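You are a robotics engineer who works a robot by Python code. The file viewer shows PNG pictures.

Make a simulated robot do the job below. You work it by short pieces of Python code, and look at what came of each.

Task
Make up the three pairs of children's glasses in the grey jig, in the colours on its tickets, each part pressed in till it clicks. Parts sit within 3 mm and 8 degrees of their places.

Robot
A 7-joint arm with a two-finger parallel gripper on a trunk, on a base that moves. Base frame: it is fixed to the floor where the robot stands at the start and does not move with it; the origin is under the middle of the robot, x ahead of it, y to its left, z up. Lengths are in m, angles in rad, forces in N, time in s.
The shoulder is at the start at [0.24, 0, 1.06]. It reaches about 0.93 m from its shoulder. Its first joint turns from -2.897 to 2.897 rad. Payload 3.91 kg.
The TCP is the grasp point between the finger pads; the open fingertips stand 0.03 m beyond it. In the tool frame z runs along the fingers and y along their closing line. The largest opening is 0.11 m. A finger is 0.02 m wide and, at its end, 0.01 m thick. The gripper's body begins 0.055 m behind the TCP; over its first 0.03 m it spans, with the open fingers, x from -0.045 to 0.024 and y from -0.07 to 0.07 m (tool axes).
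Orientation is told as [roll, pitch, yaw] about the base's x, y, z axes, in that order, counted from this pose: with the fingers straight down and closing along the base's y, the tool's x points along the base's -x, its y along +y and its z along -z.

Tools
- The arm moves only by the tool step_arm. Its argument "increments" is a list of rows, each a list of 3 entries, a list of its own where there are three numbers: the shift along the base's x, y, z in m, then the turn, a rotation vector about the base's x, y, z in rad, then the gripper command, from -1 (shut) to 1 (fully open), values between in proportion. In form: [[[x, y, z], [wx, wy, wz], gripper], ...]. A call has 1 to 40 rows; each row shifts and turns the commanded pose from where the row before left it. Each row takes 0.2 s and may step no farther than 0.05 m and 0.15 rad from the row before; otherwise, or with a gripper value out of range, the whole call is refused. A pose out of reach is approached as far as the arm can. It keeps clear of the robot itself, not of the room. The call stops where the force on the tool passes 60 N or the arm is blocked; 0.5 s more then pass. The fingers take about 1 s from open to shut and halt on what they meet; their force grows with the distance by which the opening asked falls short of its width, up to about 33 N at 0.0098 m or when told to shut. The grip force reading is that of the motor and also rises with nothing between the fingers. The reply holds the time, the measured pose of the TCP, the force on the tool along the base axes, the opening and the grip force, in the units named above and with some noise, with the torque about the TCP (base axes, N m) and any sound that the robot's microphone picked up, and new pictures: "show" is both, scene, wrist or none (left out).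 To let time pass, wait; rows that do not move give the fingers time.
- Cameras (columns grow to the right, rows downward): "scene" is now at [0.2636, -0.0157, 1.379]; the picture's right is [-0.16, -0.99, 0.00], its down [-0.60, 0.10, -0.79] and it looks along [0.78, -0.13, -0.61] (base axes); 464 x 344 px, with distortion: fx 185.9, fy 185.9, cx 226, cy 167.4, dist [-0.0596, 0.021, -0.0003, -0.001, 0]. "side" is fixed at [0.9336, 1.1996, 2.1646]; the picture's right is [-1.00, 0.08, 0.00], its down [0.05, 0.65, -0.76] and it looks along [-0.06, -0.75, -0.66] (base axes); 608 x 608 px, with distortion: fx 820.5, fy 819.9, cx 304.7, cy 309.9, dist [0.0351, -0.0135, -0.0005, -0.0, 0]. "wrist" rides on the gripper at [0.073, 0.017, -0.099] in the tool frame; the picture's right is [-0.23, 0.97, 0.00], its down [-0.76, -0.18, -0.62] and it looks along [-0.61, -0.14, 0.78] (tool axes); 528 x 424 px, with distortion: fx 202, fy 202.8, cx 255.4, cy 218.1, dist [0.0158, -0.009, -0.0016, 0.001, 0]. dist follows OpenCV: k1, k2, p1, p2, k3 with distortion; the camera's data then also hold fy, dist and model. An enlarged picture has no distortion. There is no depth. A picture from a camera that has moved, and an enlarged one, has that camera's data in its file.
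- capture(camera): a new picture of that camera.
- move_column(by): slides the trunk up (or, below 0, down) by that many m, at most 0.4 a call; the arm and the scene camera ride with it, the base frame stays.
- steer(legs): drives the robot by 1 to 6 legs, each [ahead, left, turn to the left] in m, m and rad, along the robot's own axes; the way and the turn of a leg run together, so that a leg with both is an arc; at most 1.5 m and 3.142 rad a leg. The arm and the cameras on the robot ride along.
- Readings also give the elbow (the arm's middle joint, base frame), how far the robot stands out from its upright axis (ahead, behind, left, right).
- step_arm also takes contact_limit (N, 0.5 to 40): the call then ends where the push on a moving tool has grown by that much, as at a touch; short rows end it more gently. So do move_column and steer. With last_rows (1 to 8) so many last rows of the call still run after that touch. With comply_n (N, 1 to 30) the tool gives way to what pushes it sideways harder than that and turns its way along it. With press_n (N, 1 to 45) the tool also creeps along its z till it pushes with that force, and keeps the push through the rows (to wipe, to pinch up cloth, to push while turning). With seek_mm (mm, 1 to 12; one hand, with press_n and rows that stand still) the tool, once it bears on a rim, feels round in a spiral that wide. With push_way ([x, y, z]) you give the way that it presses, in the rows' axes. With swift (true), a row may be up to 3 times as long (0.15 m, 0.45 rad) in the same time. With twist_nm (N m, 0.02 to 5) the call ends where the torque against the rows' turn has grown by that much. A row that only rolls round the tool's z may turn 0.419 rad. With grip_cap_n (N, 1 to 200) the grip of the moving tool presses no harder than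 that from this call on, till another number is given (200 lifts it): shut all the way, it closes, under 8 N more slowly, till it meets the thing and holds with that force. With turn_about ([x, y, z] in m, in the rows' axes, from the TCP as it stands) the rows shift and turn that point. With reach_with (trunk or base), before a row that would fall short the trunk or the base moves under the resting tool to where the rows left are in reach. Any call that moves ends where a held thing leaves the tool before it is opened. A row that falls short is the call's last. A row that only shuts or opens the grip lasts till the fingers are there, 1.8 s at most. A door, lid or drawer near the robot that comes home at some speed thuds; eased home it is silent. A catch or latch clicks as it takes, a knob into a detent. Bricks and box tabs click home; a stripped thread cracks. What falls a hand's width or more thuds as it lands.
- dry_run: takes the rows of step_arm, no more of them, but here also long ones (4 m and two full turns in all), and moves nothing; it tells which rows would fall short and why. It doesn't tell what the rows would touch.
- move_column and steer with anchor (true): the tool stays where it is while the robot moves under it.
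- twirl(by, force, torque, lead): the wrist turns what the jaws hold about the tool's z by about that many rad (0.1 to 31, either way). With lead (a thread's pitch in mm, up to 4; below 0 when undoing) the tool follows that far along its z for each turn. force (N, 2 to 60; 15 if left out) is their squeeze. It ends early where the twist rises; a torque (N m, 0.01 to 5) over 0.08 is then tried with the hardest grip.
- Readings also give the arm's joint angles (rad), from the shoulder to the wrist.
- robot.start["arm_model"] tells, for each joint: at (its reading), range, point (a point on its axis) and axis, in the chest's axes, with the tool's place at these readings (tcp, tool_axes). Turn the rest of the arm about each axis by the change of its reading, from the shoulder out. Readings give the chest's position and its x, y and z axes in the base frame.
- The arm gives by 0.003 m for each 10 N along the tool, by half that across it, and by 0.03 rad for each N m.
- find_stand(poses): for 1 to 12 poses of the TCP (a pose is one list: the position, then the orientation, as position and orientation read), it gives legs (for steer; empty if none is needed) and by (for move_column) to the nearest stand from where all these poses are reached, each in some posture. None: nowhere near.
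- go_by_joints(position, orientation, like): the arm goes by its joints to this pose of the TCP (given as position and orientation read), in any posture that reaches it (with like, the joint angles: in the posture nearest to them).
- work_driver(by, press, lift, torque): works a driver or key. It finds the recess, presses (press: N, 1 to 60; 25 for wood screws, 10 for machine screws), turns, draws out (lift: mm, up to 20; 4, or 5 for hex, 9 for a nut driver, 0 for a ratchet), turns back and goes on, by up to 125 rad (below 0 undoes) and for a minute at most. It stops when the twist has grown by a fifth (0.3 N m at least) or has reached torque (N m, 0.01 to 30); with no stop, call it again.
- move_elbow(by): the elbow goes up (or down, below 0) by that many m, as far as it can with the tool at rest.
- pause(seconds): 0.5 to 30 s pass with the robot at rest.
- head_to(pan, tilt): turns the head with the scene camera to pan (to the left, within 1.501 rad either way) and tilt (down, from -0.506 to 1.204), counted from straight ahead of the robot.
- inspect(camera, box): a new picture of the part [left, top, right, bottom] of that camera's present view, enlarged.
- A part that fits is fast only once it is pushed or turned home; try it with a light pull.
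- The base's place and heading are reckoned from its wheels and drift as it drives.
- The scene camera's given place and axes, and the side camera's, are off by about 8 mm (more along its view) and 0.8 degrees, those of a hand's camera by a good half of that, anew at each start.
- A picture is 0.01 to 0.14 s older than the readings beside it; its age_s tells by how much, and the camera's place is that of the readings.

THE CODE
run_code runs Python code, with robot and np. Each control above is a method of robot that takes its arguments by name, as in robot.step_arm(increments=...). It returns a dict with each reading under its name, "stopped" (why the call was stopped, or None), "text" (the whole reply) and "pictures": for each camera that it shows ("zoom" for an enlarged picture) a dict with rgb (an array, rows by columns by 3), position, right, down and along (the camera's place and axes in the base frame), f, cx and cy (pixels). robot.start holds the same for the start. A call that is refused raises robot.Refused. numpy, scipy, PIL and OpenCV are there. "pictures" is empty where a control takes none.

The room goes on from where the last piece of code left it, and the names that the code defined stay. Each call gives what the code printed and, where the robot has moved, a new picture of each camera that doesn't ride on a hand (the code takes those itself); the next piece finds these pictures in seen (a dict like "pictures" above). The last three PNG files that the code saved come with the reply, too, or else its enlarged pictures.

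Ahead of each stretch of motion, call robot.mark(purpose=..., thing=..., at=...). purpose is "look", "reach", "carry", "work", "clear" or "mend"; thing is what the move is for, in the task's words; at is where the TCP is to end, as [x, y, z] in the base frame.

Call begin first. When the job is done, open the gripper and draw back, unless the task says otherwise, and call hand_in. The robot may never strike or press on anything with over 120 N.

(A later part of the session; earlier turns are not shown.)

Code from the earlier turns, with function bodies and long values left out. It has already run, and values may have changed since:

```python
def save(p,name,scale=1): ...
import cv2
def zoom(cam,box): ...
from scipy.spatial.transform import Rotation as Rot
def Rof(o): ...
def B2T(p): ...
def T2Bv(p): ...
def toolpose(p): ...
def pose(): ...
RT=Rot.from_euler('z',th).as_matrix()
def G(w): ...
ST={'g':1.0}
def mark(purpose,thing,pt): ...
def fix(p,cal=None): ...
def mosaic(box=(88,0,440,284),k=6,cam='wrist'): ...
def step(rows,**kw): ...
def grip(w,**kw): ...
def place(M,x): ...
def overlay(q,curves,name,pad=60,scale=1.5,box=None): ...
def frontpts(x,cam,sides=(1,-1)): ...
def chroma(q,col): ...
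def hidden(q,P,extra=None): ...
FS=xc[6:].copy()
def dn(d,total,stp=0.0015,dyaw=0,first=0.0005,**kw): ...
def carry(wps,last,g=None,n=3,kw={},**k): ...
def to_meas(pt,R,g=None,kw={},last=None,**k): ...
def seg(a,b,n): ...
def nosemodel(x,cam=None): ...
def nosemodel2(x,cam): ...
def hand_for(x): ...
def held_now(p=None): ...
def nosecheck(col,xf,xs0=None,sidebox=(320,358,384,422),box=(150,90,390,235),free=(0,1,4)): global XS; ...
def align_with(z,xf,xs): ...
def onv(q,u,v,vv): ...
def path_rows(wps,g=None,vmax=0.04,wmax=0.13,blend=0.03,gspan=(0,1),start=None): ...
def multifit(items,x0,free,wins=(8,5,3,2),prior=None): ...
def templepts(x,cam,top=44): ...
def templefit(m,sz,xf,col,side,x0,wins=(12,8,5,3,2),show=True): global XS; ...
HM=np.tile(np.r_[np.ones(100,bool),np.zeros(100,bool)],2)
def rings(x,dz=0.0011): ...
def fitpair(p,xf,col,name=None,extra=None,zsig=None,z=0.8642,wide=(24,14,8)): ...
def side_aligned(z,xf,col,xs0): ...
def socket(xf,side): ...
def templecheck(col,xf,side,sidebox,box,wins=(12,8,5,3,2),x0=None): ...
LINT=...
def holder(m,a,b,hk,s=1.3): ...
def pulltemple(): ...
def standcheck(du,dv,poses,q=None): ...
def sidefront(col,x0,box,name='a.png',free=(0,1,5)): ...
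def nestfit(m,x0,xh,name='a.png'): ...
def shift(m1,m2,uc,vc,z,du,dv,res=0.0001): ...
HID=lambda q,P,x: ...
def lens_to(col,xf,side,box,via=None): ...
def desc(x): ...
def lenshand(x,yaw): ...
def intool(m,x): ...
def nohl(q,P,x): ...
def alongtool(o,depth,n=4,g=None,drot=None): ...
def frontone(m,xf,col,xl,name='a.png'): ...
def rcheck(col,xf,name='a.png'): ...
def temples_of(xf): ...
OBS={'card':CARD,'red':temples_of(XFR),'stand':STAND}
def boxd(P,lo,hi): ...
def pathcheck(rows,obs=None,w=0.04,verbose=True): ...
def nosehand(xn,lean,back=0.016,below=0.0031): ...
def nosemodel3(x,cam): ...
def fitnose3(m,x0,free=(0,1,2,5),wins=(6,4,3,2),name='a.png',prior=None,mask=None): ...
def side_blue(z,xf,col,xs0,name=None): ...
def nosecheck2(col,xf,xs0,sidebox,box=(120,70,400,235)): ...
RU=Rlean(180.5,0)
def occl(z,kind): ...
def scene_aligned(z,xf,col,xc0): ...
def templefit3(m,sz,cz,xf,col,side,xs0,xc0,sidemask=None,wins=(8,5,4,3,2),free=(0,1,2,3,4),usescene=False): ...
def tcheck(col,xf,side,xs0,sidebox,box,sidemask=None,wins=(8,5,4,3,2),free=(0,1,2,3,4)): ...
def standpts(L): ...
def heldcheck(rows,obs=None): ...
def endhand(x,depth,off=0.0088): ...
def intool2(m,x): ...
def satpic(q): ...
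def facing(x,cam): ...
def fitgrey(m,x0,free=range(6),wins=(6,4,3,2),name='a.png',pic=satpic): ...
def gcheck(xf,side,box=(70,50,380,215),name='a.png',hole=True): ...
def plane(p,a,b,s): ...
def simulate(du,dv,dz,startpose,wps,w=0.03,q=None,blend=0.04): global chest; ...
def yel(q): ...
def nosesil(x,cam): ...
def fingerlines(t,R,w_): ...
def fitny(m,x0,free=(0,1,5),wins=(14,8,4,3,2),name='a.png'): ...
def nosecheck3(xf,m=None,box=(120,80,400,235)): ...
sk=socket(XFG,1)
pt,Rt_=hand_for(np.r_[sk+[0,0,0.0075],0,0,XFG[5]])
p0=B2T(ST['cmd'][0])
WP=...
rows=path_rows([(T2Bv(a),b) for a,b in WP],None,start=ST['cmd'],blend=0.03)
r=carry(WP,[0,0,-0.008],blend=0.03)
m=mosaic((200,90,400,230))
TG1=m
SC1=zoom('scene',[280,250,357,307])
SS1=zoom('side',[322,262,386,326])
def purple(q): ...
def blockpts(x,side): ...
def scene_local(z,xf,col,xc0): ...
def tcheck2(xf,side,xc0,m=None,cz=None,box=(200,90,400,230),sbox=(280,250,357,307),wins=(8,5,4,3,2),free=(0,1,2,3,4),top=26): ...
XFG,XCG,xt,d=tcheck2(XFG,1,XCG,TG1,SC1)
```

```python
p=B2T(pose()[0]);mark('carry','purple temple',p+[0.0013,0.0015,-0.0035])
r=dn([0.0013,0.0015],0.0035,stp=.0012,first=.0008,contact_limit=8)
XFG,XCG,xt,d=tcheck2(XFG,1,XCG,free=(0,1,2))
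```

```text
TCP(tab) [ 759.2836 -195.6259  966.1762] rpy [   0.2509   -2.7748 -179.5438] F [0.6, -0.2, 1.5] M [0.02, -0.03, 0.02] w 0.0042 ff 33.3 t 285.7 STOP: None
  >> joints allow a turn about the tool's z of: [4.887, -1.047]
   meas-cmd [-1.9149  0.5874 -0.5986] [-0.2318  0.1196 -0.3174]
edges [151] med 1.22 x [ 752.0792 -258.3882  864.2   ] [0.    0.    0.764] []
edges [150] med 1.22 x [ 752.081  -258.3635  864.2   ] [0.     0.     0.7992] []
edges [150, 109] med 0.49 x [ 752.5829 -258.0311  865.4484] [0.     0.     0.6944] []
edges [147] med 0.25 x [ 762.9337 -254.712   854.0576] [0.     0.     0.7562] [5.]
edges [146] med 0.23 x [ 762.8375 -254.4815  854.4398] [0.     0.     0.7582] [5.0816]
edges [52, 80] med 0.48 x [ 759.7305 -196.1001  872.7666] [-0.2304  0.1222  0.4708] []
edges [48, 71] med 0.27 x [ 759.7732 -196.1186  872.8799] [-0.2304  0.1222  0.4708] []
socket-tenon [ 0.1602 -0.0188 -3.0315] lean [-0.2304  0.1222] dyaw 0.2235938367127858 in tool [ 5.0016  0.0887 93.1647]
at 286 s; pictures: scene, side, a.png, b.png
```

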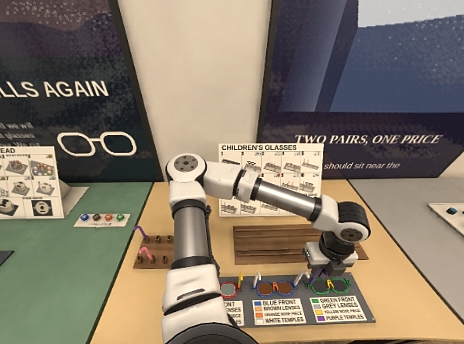

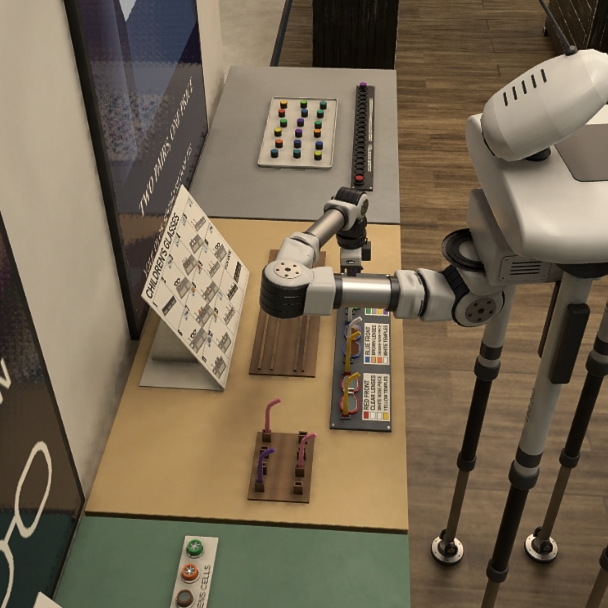

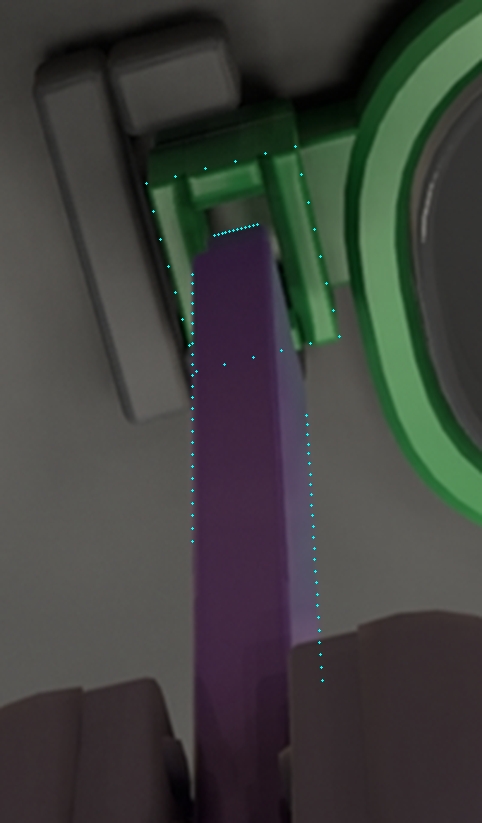

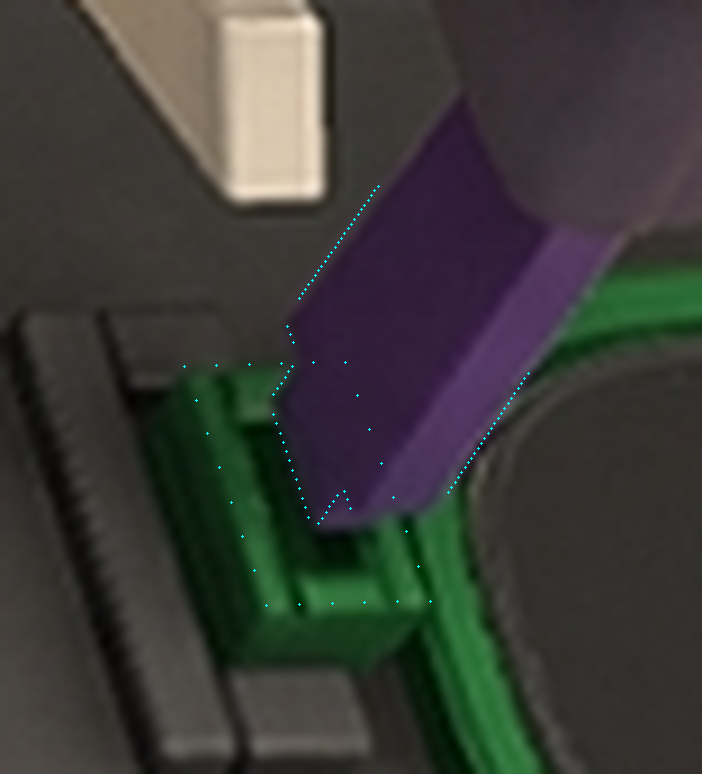

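```python
p=B2T(pose()[0]);mark('work','purple temple',p+[0,0,-0.011])
r=dn([0.0001,0.0],0.0115,stp=.0012,first=.0004,contact_limit=8)
print(r['text'][:900])
```

```text
TCP(tab) [ 759.7755 -196.3107  955.1221] rpy [   0.1939   -2.7226 -179.5175] F [0.4, 0.0, 5.5] M [0.05, 0.05, -0.05] w 0.0042 ff 33.3 t 288.3 STOP: None
  >> joints allow a turn about the tool's z of: [4.887, -1.047]
  >> heard: snap
   meas-cmd [-1.523  -0.0973 -0.1527] [-0.1743  0.0681 -0.2938]
t: 288.3
position: [0.7237, -0.3036, 0.9557]
orientation: [0.003, -0.047, 3.002]
wrist_force: [0.4, 0.0, 5.5]
moment: [0.05, 0.05, -0.05]
grip_width: 0.0042
finger_force: 33.3
joint angles: [-0.145, 1.691, 1.613, 2.283, 1.464, 1.44, -1.977]
elbow: [0.8911, 0.0179, 1.2018]
joints allow a turn about the tool's z of: [4.887, -1.047]
trunk travel left (down, up): [-0.671, 0.011]
robot x, y, heading: [0.2904, -0.0051, 0.012]
stands out: [0.668, 0.34, 0.34, 0.363]
chest position: [0.4315, -0.0024, 1.1562]
chest axes: [[1.0, 0.0098, 0.0003], [-0.0098, 1.0, -0.0002], [-0.0003, 0.0002, 1.0]]
head pan, tilt: [-0.166, 0.656]
heard: snap
at 288 s; pictures: scene, side
```

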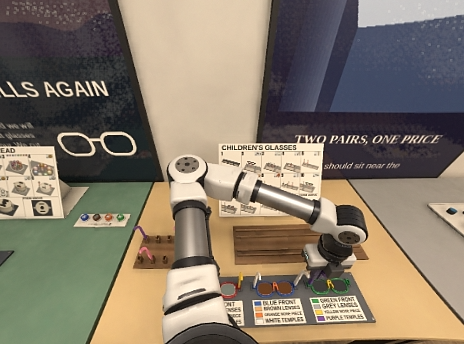

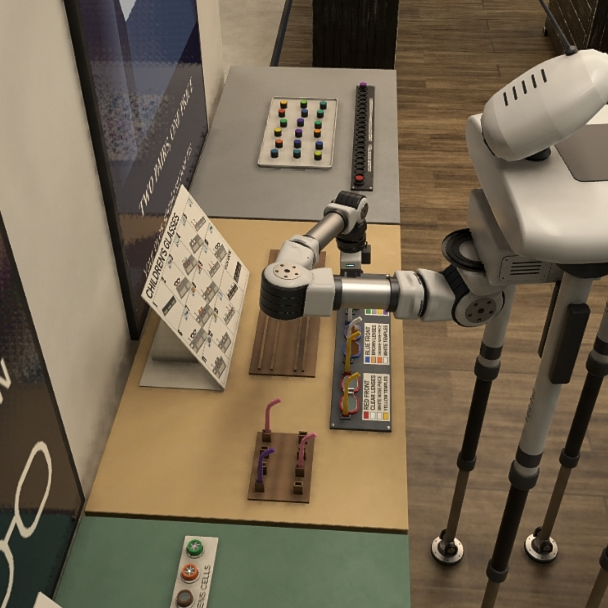

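```python
print({k:np.shape(v) for k,v in OBS.items()}); print(ST.keys(), LINT)
print(Rot.from_matrix(RT.T@RU).as_euler('xyz',degrees=True))
```

```text
{'card': (2400, 3), 'red': (36, 3), 'stand': (42, 3), 'blue': (36, 3), 'wall': (2250, 3)}
dict_keys(['g', 'r', 'cmd', 'lin']) (array([0.0049, 0.0001, 0.0921]), array([[ 0.9989, -0.0001, -0.0463],
       [-0.0001, -1.    ,  0.0004],
       [-0.0463, -0.0003, -0.9989]]))
[180.    0.    0.5]
at 288 s; pictures: none, as the robot has not moved
```

```python
OBS['green']=temples_of(XFG)[:18]
OBS['stand']=standpts([(0.840,0.305),(0.9145,0.221),(0.9145,0.347)])
p0=B2T(ST['cmd'][0]);R0=ST['cmd'][1]
wps=[(p0+[0.06,0,0.014],R0),(np.array([0.855,-0.10,1.03]),RU),(np.array([0.865,0.17,1.05]),RU),(np.array([0.910,0.347,1.045]),RU)]
rows=path_rows([(T2Bv(p),R) for p,R in wps],G(0.02),start=ST['cmd'])
pathcheck(rows,w=0.02)
print(robot.dry_run(increments=rows)['text'][:600])
```

```text
card {}
red {}
stand {'fing': (0.025, 13)}
blue {'fing': (0.02, 0), 'body': (0.032, 0), 'wrist': (0.051, 0)}
wall {}
green {'fing': (0.004, 0), 'body': (0.022, 0), 'wrist': (0.04, 0)}
rows 18 ik err 0.0 q end [-80.  91.  77. 108.  84. 102. -20.]
every row is in reach
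at 288 s; pictures: scene, side
```

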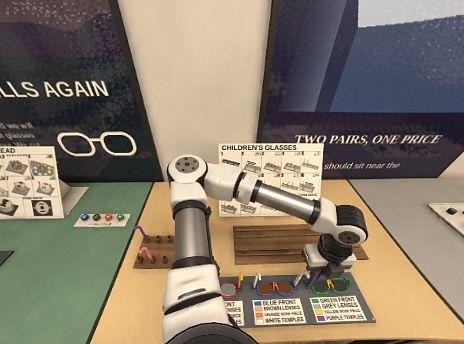

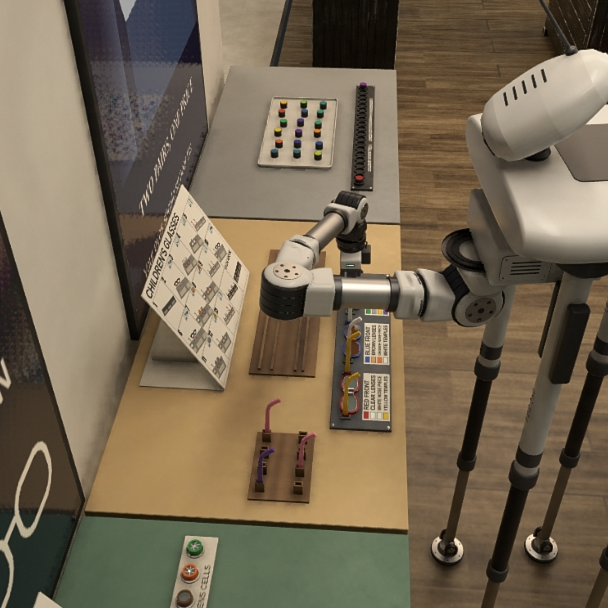

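```python
mark('clear','purple temple',p0+[0.06,0,0.014])
grip(0.02)
p0=B2T(ST['cmd'][0]);R0=ST['cmd'][1]
wps=[(p0+[0.06,0,0.014],R0),(np.array([0.855,-0.10,1.03]),RU),(np.array([0.865,0.17,1.05]),RU),(np.array([0.910,0.347,1.043]),RU)]
rows=path_rows([(T2Bv(p),R) for p,R in wps],G(0.02),start=ST['cmd'])
step(rows[:3])
mark('reach','purple temple',[0.910,0.347,0.95])
r=step(rows[3:])
m=mosaic((210,90,310,230))
from PIL import Image
Image.fromarray(cv2.resize(m['rgb'],None,fx=1.3,fy=1.3,interpolation=cv2.INTER_CUBIC)).save('a.png')
```

```text
TCP(tab) [ 759.7613 -196.2926  955.1367] rpy [-0.1507  0.0989  8.0064] F [0.5, -0.3, 0.6] M [0.0, -0.01, 0.01] w 0.0194 ff 0.1 t 289.5 STOP: None
  >> mean force: [-0.08, -0.33, -0.12]
  >> joints allow a turn about the tool's z of: [4.887, -1.047]
   meas-cmd [-1.5373 -0.0793 -0.1381] [-0.1632  0.0766 -0.2935]
TCP(tab) [ 830.2849 -171.9508  983.5426] rpy [-0.2389 -0.4043  7.8838] F [0.4, -0.9, -0.2] M [0.03, -0.01, -0.04] w 0.0194 ff 0.0 t 290.6 STOP: None
  >> joints allow a turn about the tool's z of: [4.712, -1.396]
   meas-cmd [ 0.3957 -0.2628 -1.2114] [-0.1901  0.2423 -0.3455]
TCP(tab) [ 908.5475  347.8009 1041.3018] rpy [-0.4074 -2.2756  8.1155] F [0.3, 0.2, 0.2] M [-0.01, 0.05, 0.0] w 0.0194 ff 0.0 t 293.8 STOP: None
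  >> joints allow a turn about the tool's z of: [3.316, -2.618]
   meas-cmd [-1.4525  0.8009 -1.6982] [-0.1294  0.3421  0.0895]
at 294 s; pictures: scene, side, a.png
```

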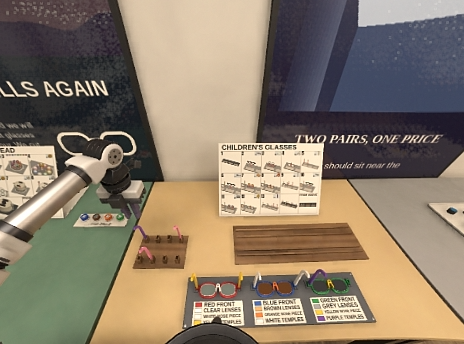

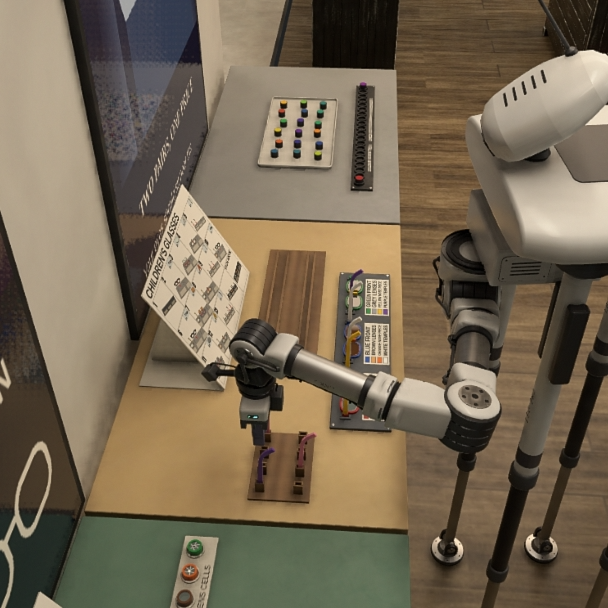

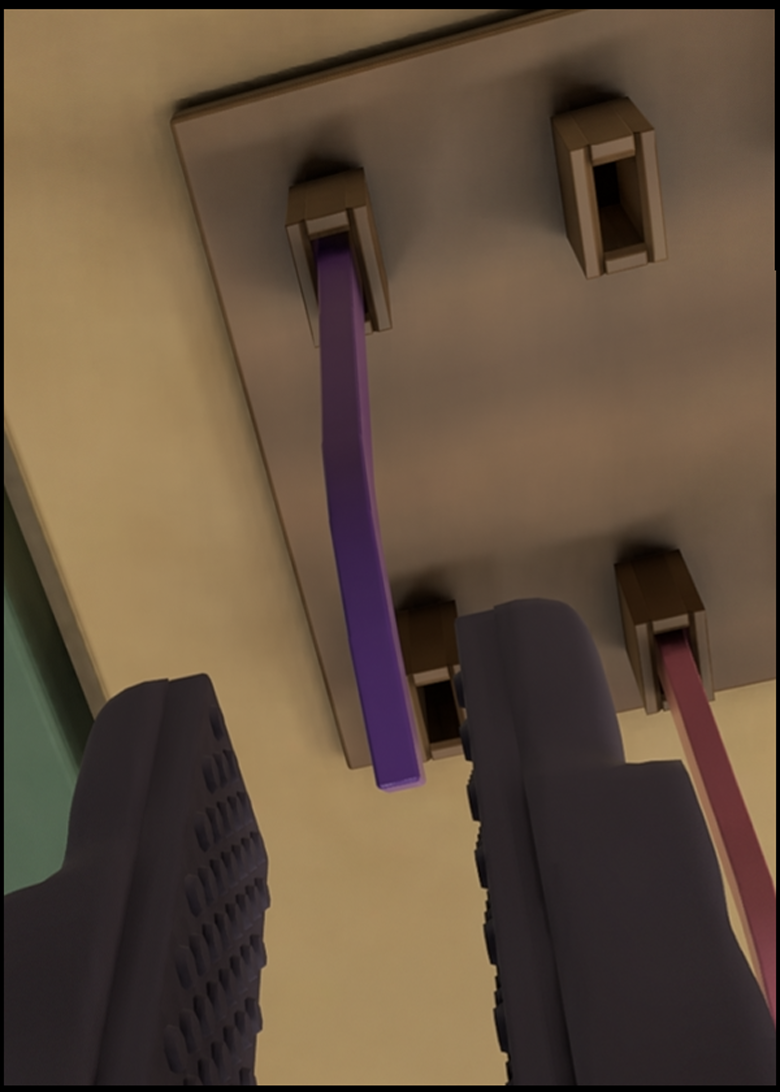

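```python
R0=np.diag([-1.,1,-1]);print(np.abs(Rof(ST['r']['orientation'])-pose()[1]).max())
c,hk=holder(m,(287,225),(368,205),(399,785))
print(B2T(pose()[0])*1000)
```

```text
0.002991966792196321
holder [914.6407 347.3154 884.5   ] width 11.973333133276098 hook [889.7519 347.0707 988.    ]
[ 908.5475  347.8009 1041.3018]
at 294 s; pictures: none, as the robot has not moved
```

```python
mark('reach','purple temple',[c[0]-0.0045,c[1],0.95])
r=to_meas([c[0]-0.0045,c[1],0.95],RU,G(0.018),last=[0,0,-0.012])
m=mosaic((210,90,330,230));save(m['rgb'],'a.png') if False else Image.fromarray(m['rgb']).save('a.png')
```

```text
TCP(tab) [910.3152 346.932  949.9592] rpy [   0.265     0.1279 -179.5192] F [-0.4, 0.6, 0.9] M [0.01, 0.01, -0.01] w 0.0176 ff 0.1 t 295.4 STOP: None
  >> joints allow a turn about the tool's z of: [3.316, -2.618]
   meas-cmd [-1.2779  0.4175 -1.739 ] [-0.3934  0.2121  0.0691]
at 295 s; pictures: scene, side, a.png
```

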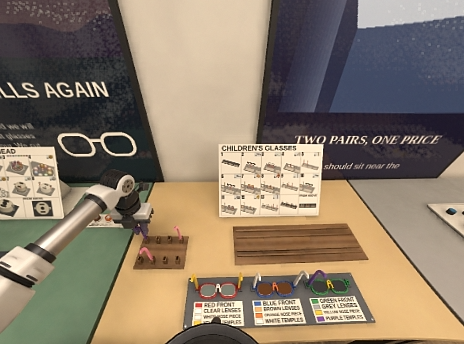

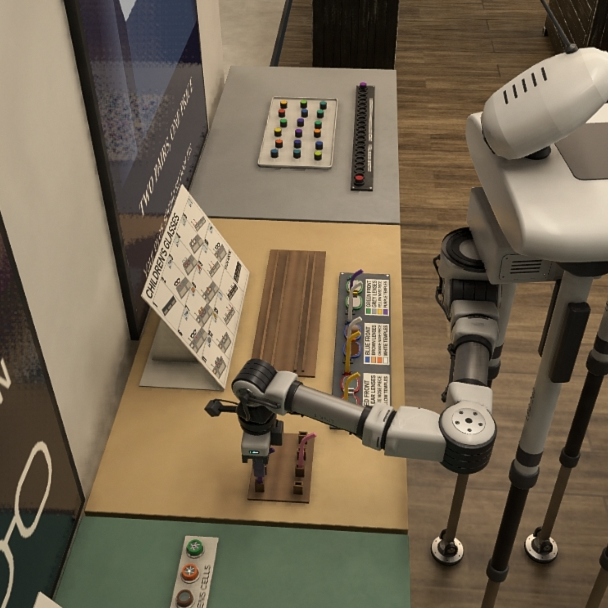

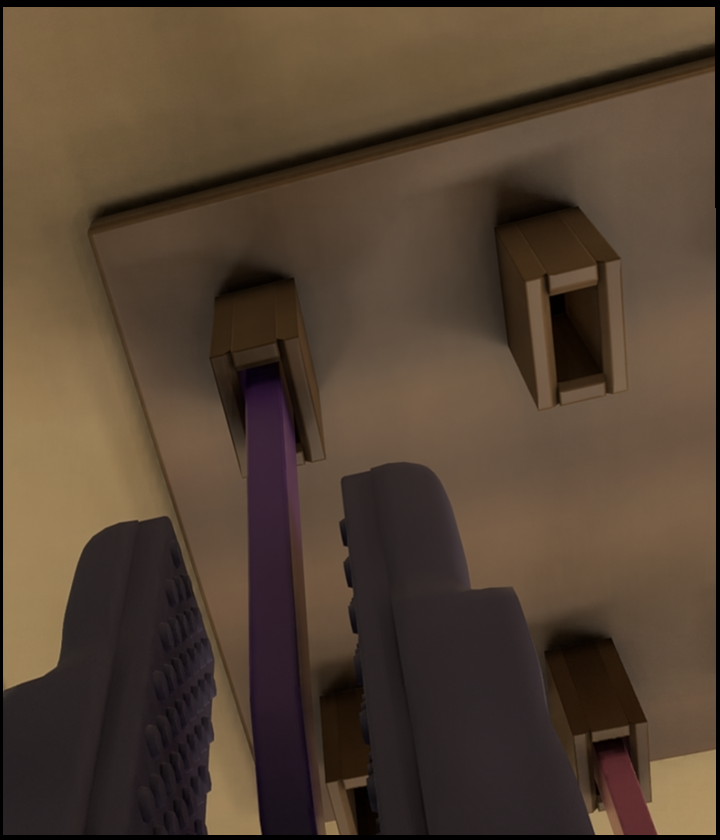

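```python
tgt,Rt_=hand_for(np.r_[socket(XFG,-1)+[0,0,0.008],0,0,XFG[5]])
mark('carry','purple temple',tgt)
r=pulltemple()
OBS['stand']=standpts([(0.840,0.305),(0.9145,0.221)])
tgt,Rt_=hand_for(np.r_[socket(XFG,-1)+[0,0,0.006],0,0,XFG[5]])
print(tgt, Rot.from_matrix(RT.T@Rt_@R0.T).as_euler('xyz',degrees=True))
pc_=B2T(ST['cmd'][0])
wps=[(np.array([pc_[0],pc_[1],1.0]),RU),(np.array([0.895,0.30,1.108]),RU),(np.array([0.868,0.17,1.108]),RU),(np.array([0.835,-0.2,1.02]),Rt_),(np.array([0.80,-0.315,0.995]),Rt_),(tgt+[0,0,0.012],Rt_)]
rows=path_rows([(T2Bv(p),R) for p,R in wps],None,start=ST['cmd'])
pathcheck(rows,w=0.005);heldcheck(rows);print(robot.dry_run(increments=rows)['text'][:400])
m=mosaic((210,90,330,230));Image.fromarray(m['rgb']).save('a.png')
```

```text
TCP(tab) [910.3193 346.9361 949.9569] rpy [   0.2654    0.1297 -179.5229] F [-0.8, -0.6, -0.1] M [-0.01, -0.02, -0.01] w 0.005 ff 33.3 t 295.9 STOP: None
  >> mean force: [0.17, -0.13, -0.08]
  >> joints allow a turn about the tool's z of: [3.316, -2.618]
   meas-cmd [-1.2739  0.4216 -1.7414] [-0.3937  0.2104  0.0654]
TCP(tab) [910.9486 346.9534 980.0026] rpy [   0.1907    0.1896 -179.5331] F [0.2, 0.0, 0.0] M [0.04, 0.0, 0.0] w 0.0049 ff 32.9 t 297.6 STOP: None
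  >> joints allow a turn about the tool's z of: [3.316, -2.618]
   meas-cmd [-0.6446  0.4389 -1.6957] [-0.3186  0.151   0.0553]
[ 0.7608 -0.3196  0.9683] [   0.0202   -2.6527 -179.3095]
card {}
red {}
stand {}
blue {}
wall {}
green {'fing': (0.059, 18)}
rows 23 ik err 0.0 q end [  12.  106.   97.  111.   75.   77. -112.]
held {'card': (0.196, 16), 'red': (0.088, 11), 'stand': (0.019, 6), 'blue': (0.07, 16), 'wall': (0.323, 0), 'green': (0.062, 17)}
every row is in reach
at 298 s; pictures: scene, side, a.png
```

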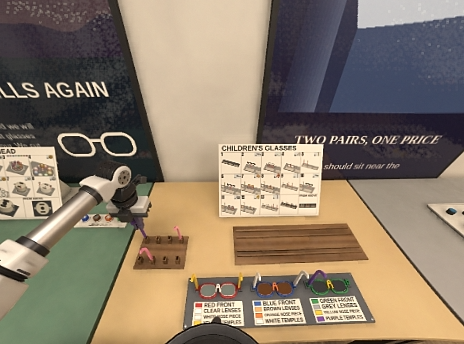

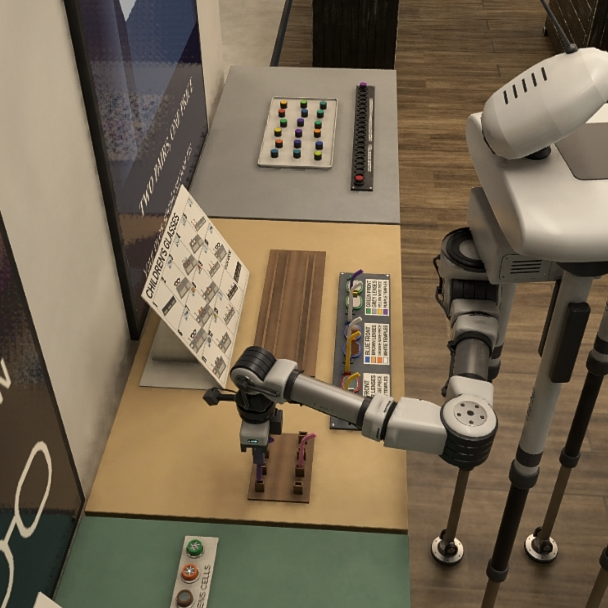

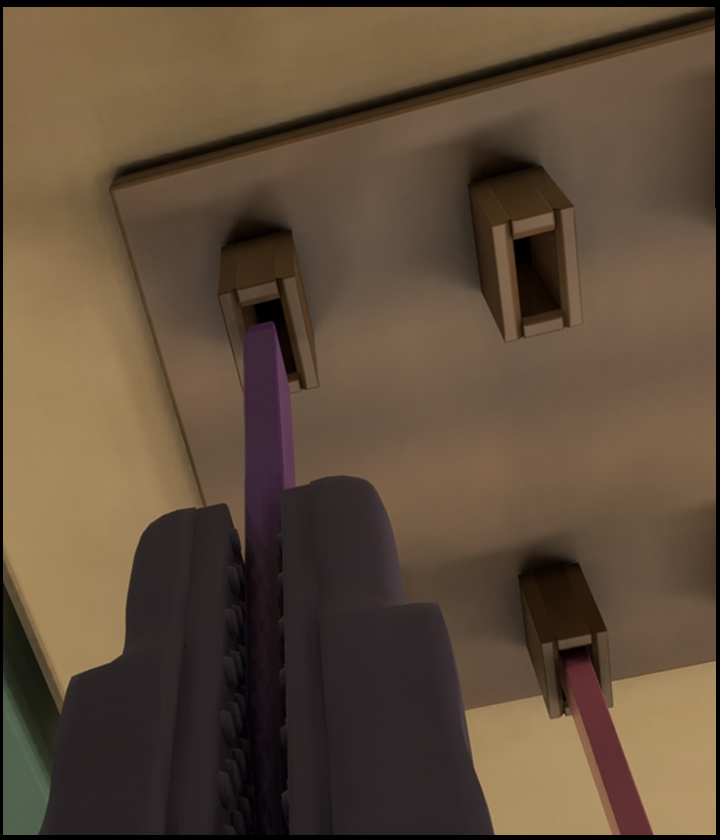

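```python
r=carry(wps,[0,0,-0.011])
m=mosaic((110,90,400,230));Image.fromarray(m['rgb']).save('a.png')
cz=zoom('scene',[300,250,377,307]);Image.fromarray(cv2.resize(cz['rgb'],None,fx=2,fy=2,interpolation=cv2.INTER_CUBIC)).save('b.png')
```

```text
TCP(tab) [ 758.1926 -318.3433  967.9843] rpy [   0.1571   -2.3903 -179.4298] F [-0.4, 0.2, -0.5] M [0.0, -0.02, 0.01] w 0.0049 ff 32.9 t 303.1 STOP: None
  >> joints allow a turn about the tool's z of: [4.887, -1.047]
   meas-cmd [-2.6499  1.2705 -1.3182] [-0.1339 -0.2638 -0.1143]
at 303 s; pictures: scene, side, a.png, b.png
```

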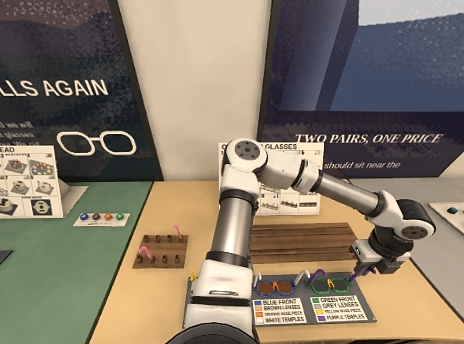

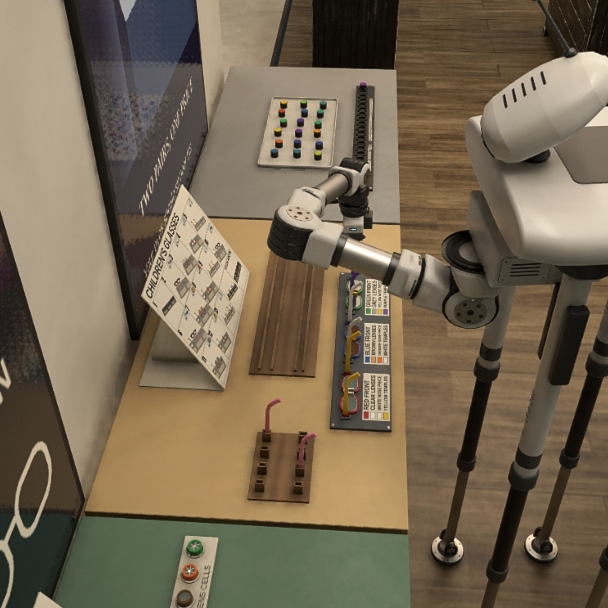

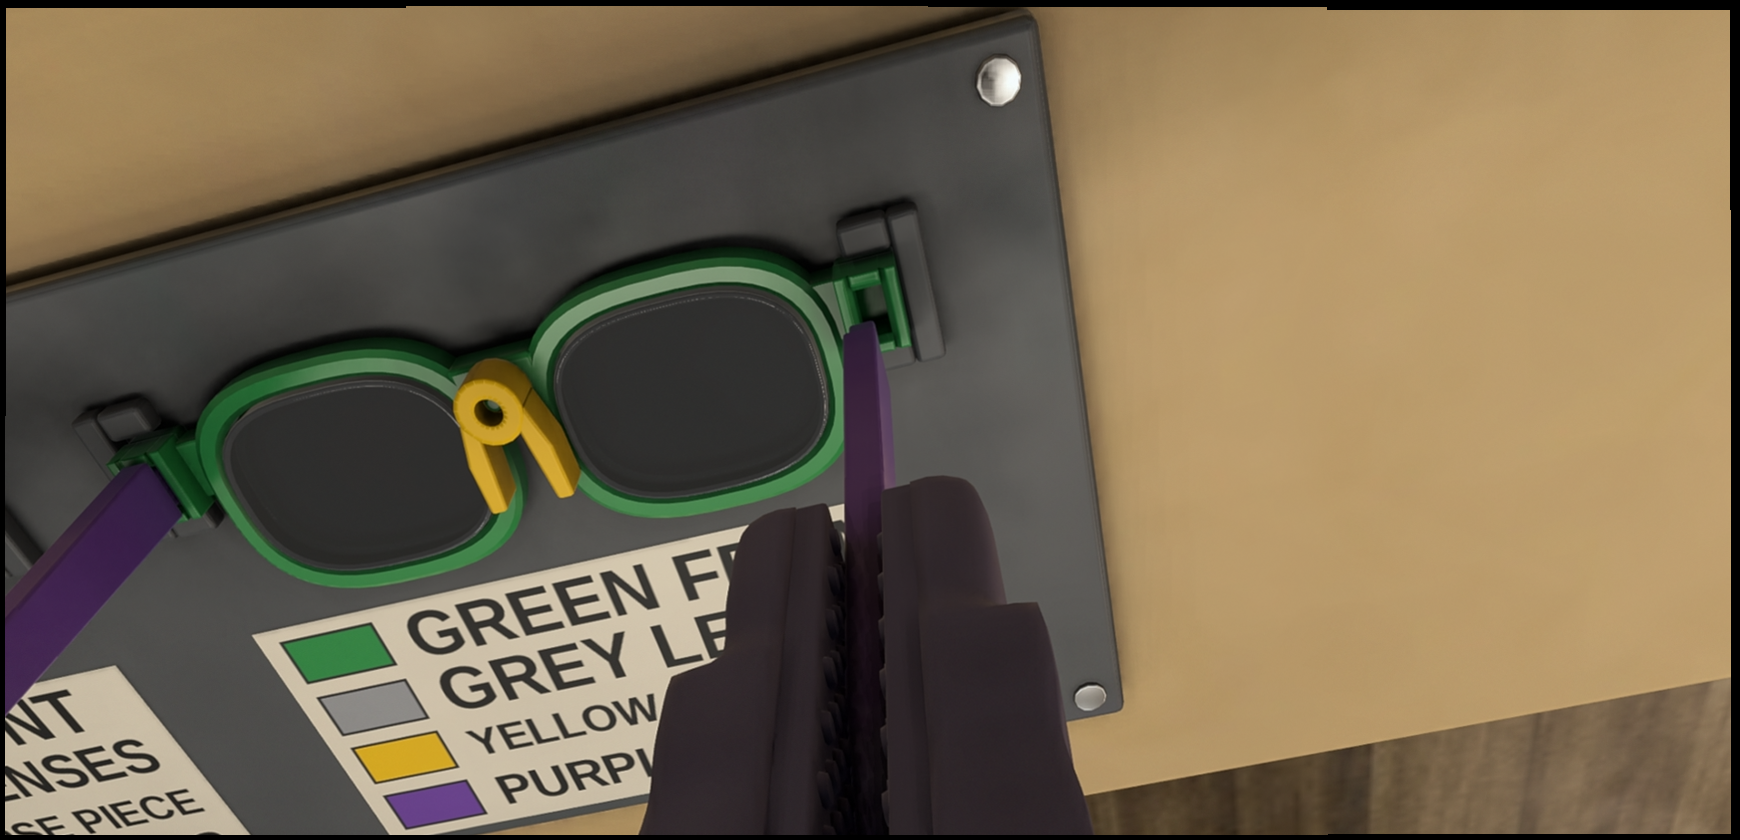

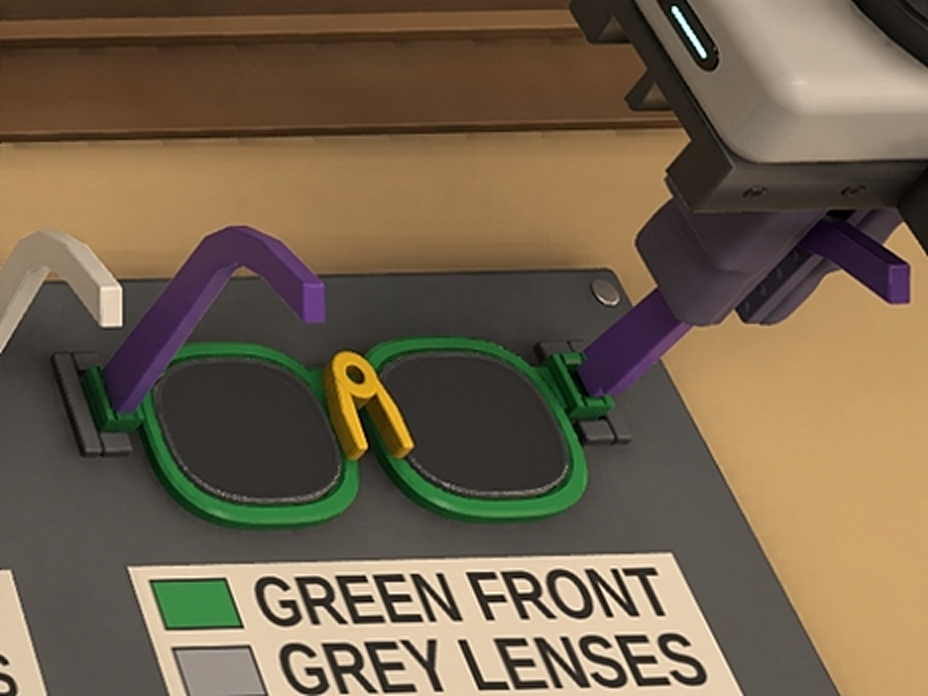

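```python
XFG,XCG,xt,d=tcheck2(XFG,-1,XCG,box=(110,100,320,230),sbox=(300,250,377,307),free=(0,1,2),top=20)
```

```text
edges [138] med 0.97 x [ 751.7239 -257.9244  864.2   ] [0.     0.     0.6944] []
edges [133] med 0.92 x [ 751.7358 -257.9461  864.2   ] [0.     0.     0.7952] []
edges [130, 93] med 0.43 x [ 752.0875 -258.4578  865.203 ] [0.     0.     0.7289] []
edges [147] med 0.3 x [ 762.8311 -254.3857  854.4398] [0.     0.     0.7582] [5.]
edges [146] med 0.24 x [ 762.7904 -254.2337  854.6888] [0.     0.     0.8229] [5.1201]
edges [51, 80] med 0.32 x [ 757.8252 -318.6371  873.4979] [-0.1368 -0.2623  0.5805] []
edges [51, 74] med 0.27 x [ 757.8025 -318.633   873.4074] [-0.1368 -0.2623  0.5805] []
socket-tenon [ 3.1706 -1.5167 -3.8044] lean [-0.1368 -0.2623] dyaw 0.14849341894810766 in tool [ 3.5518  0.0267 94.5114]
at 303 s; pictures: a.png, b.png
```

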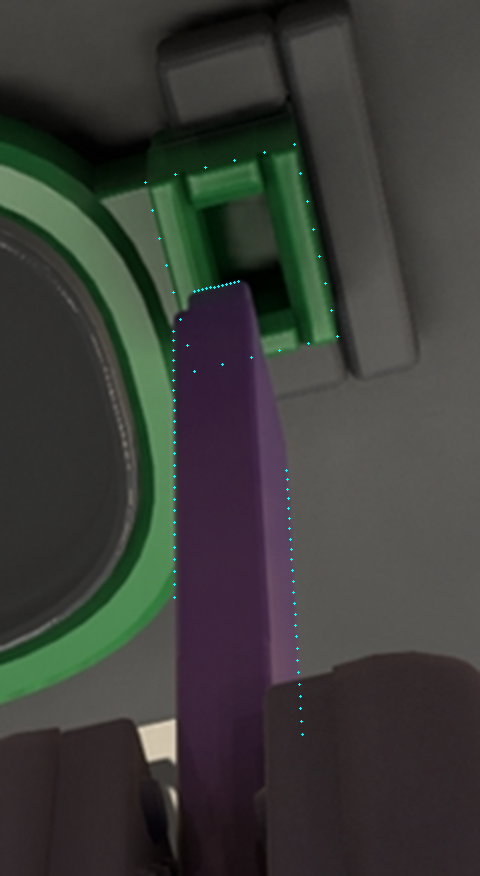

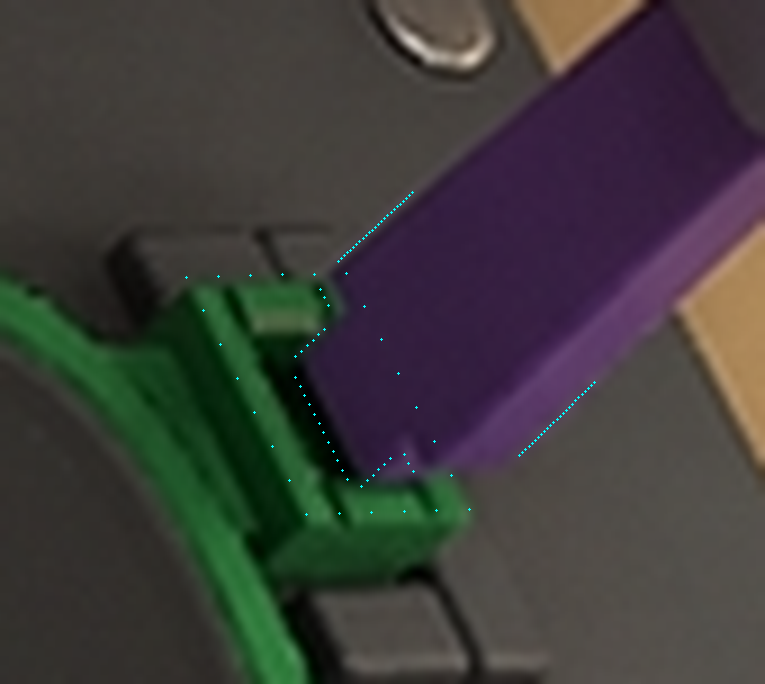

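```python
p=B2T(pose()[0]);mark('carry','purple temple',p+[0.003,-0.0015,-0.0015])
r=dn([0.003,-0.0015],0.0015,stp=.0012,first=.0006,contact_limit=8)
XFG,XCG,xt,d=tcheck2(XFG,-1,XCG,box=(110,100,320,230),sbox=(300,250,377,307),free=(0,1,2),top=20)
```

```text
TCP(tab) [ 763.8997 -321.6169  966.4353] rpy [   0.221    -2.4421 -179.3792] F [0.2, 1.0, -1.1] M [-0.03, 0.02, -0.01] w 0.0049 ff 33.3 t 303.8 STOP: None
  >> joints allow a turn about the tool's z of: [4.887, -1.047]
   meas-cmd [ 0.0571 -0.5031 -1.3671] [-0.1982 -0.2128 -0.0608]
edges [136] med 0.44 x [ 754.8611 -260.1978  864.2   ] [0.     0.     0.7289] []
edges [130] med 0.45 x [ 754.8603 -260.2533  864.2   ] [0.     0.     0.7438] []
edges [127, 89] med 0.38 x [ 754.9672 -260.4349  864.4756] [0.     0.     0.7351] []
edges [147] med 0.27 x [ 762.7371 -254.2705  854.6888] [0.     0.     0.8229] [5.]
edges [146] med 0.24 x [ 762.7769 -254.2161  854.7147] [0.     0.     0.8175] [5.1179]
edges [49, 78] med 0.43 x [ 763.5992 -322.0567  872.3872] [-0.2006 -0.2105  0.634 ] []
edges [48, 78] med 0.42 x [ 763.6362 -322.0768  872.53  ] [-0.2006 -0.2105  0.634 ] []
socket-tenon [ 0.2232 -0.0491 -3.6544] lean [-0.2006 -0.2105] dyaw 0.10108884121345771 in tool [ 3.7331  0.0951 93.8325]
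at 304 s; pictures: scene, side, a.png, b.png
```

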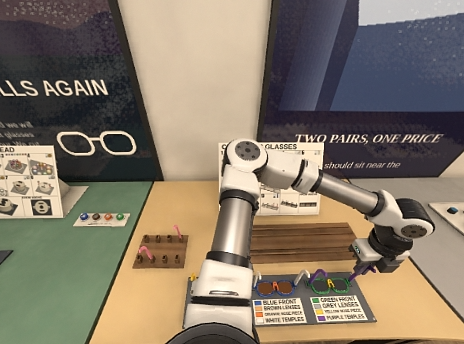

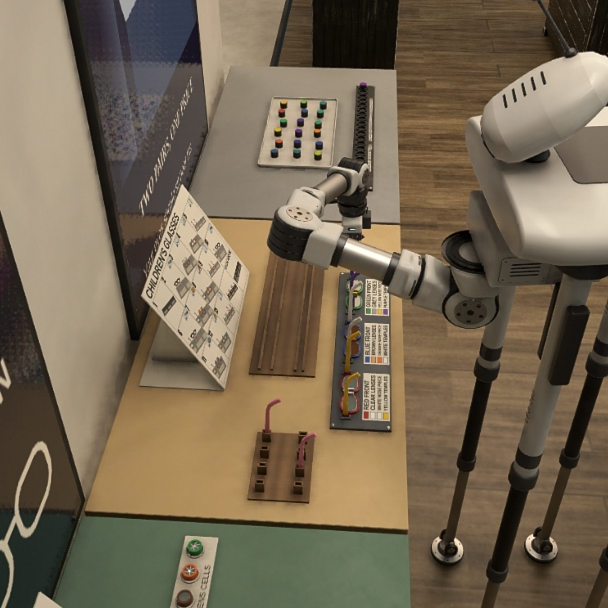

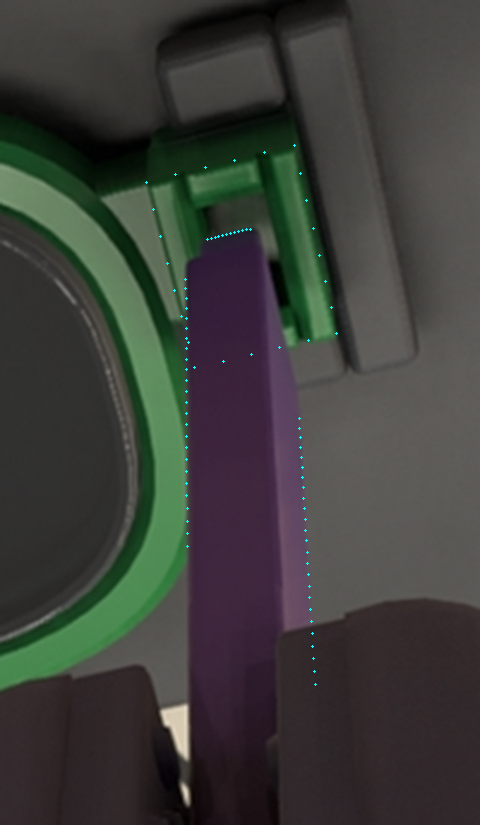

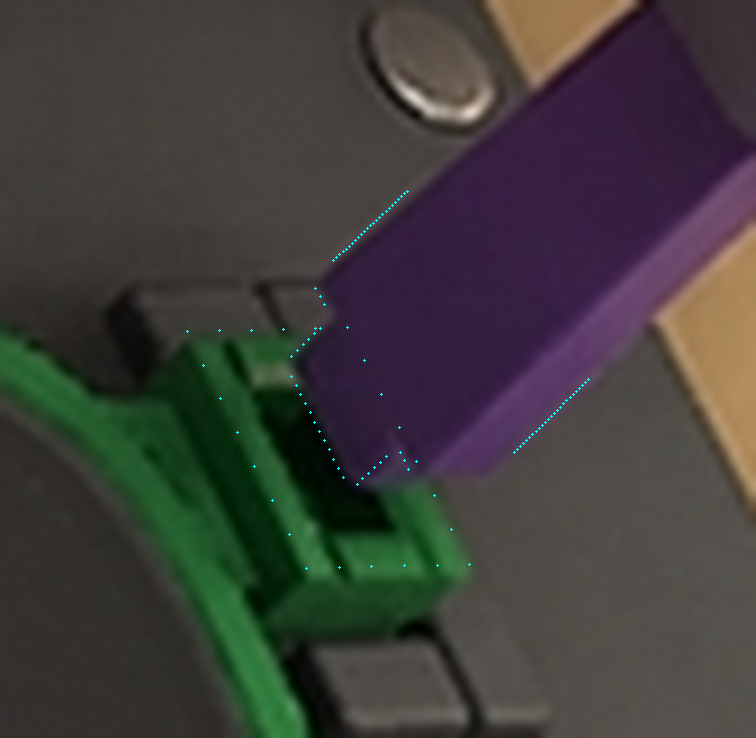

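```python
p=B2T(pose()[0]);mark('work','purple temple',p+[0,0,-0.012])
r=dn([0.0001,0.0],0.012,stp=.0012,first=.0004,contact_limit=8)
m=mosaic((110,90,400,230));Image.fromarray(m['rgb']).save('a.png')
cz=zoom('scene',[300,250,377,307]);Image.fromarray(cv2.resize(cz['rgb'],None,fx=2,fy=2,interpolation=cv2.INTER_CUBIC)).save('b.png')
```

```text
TCP(tab) [ 762.5243 -321.67    956.2521] rpy [   0.1343   -2.4357 -179.3785] F [0.4, -0.3, 4.6] M [0.09, 0.03, 0.02] w 0.0049 ff 33.3 t 306.3 STOP: None
  >> joints allow a turn about the tool's z of: [4.887, -1.047]
  >> heard: snap
   meas-cmd [-1.4182 -0.5562  0.4496] [-0.1115 -0.2182 -0.064 ]
at 306 s; pictures: scene, side, a.png, b.png
```

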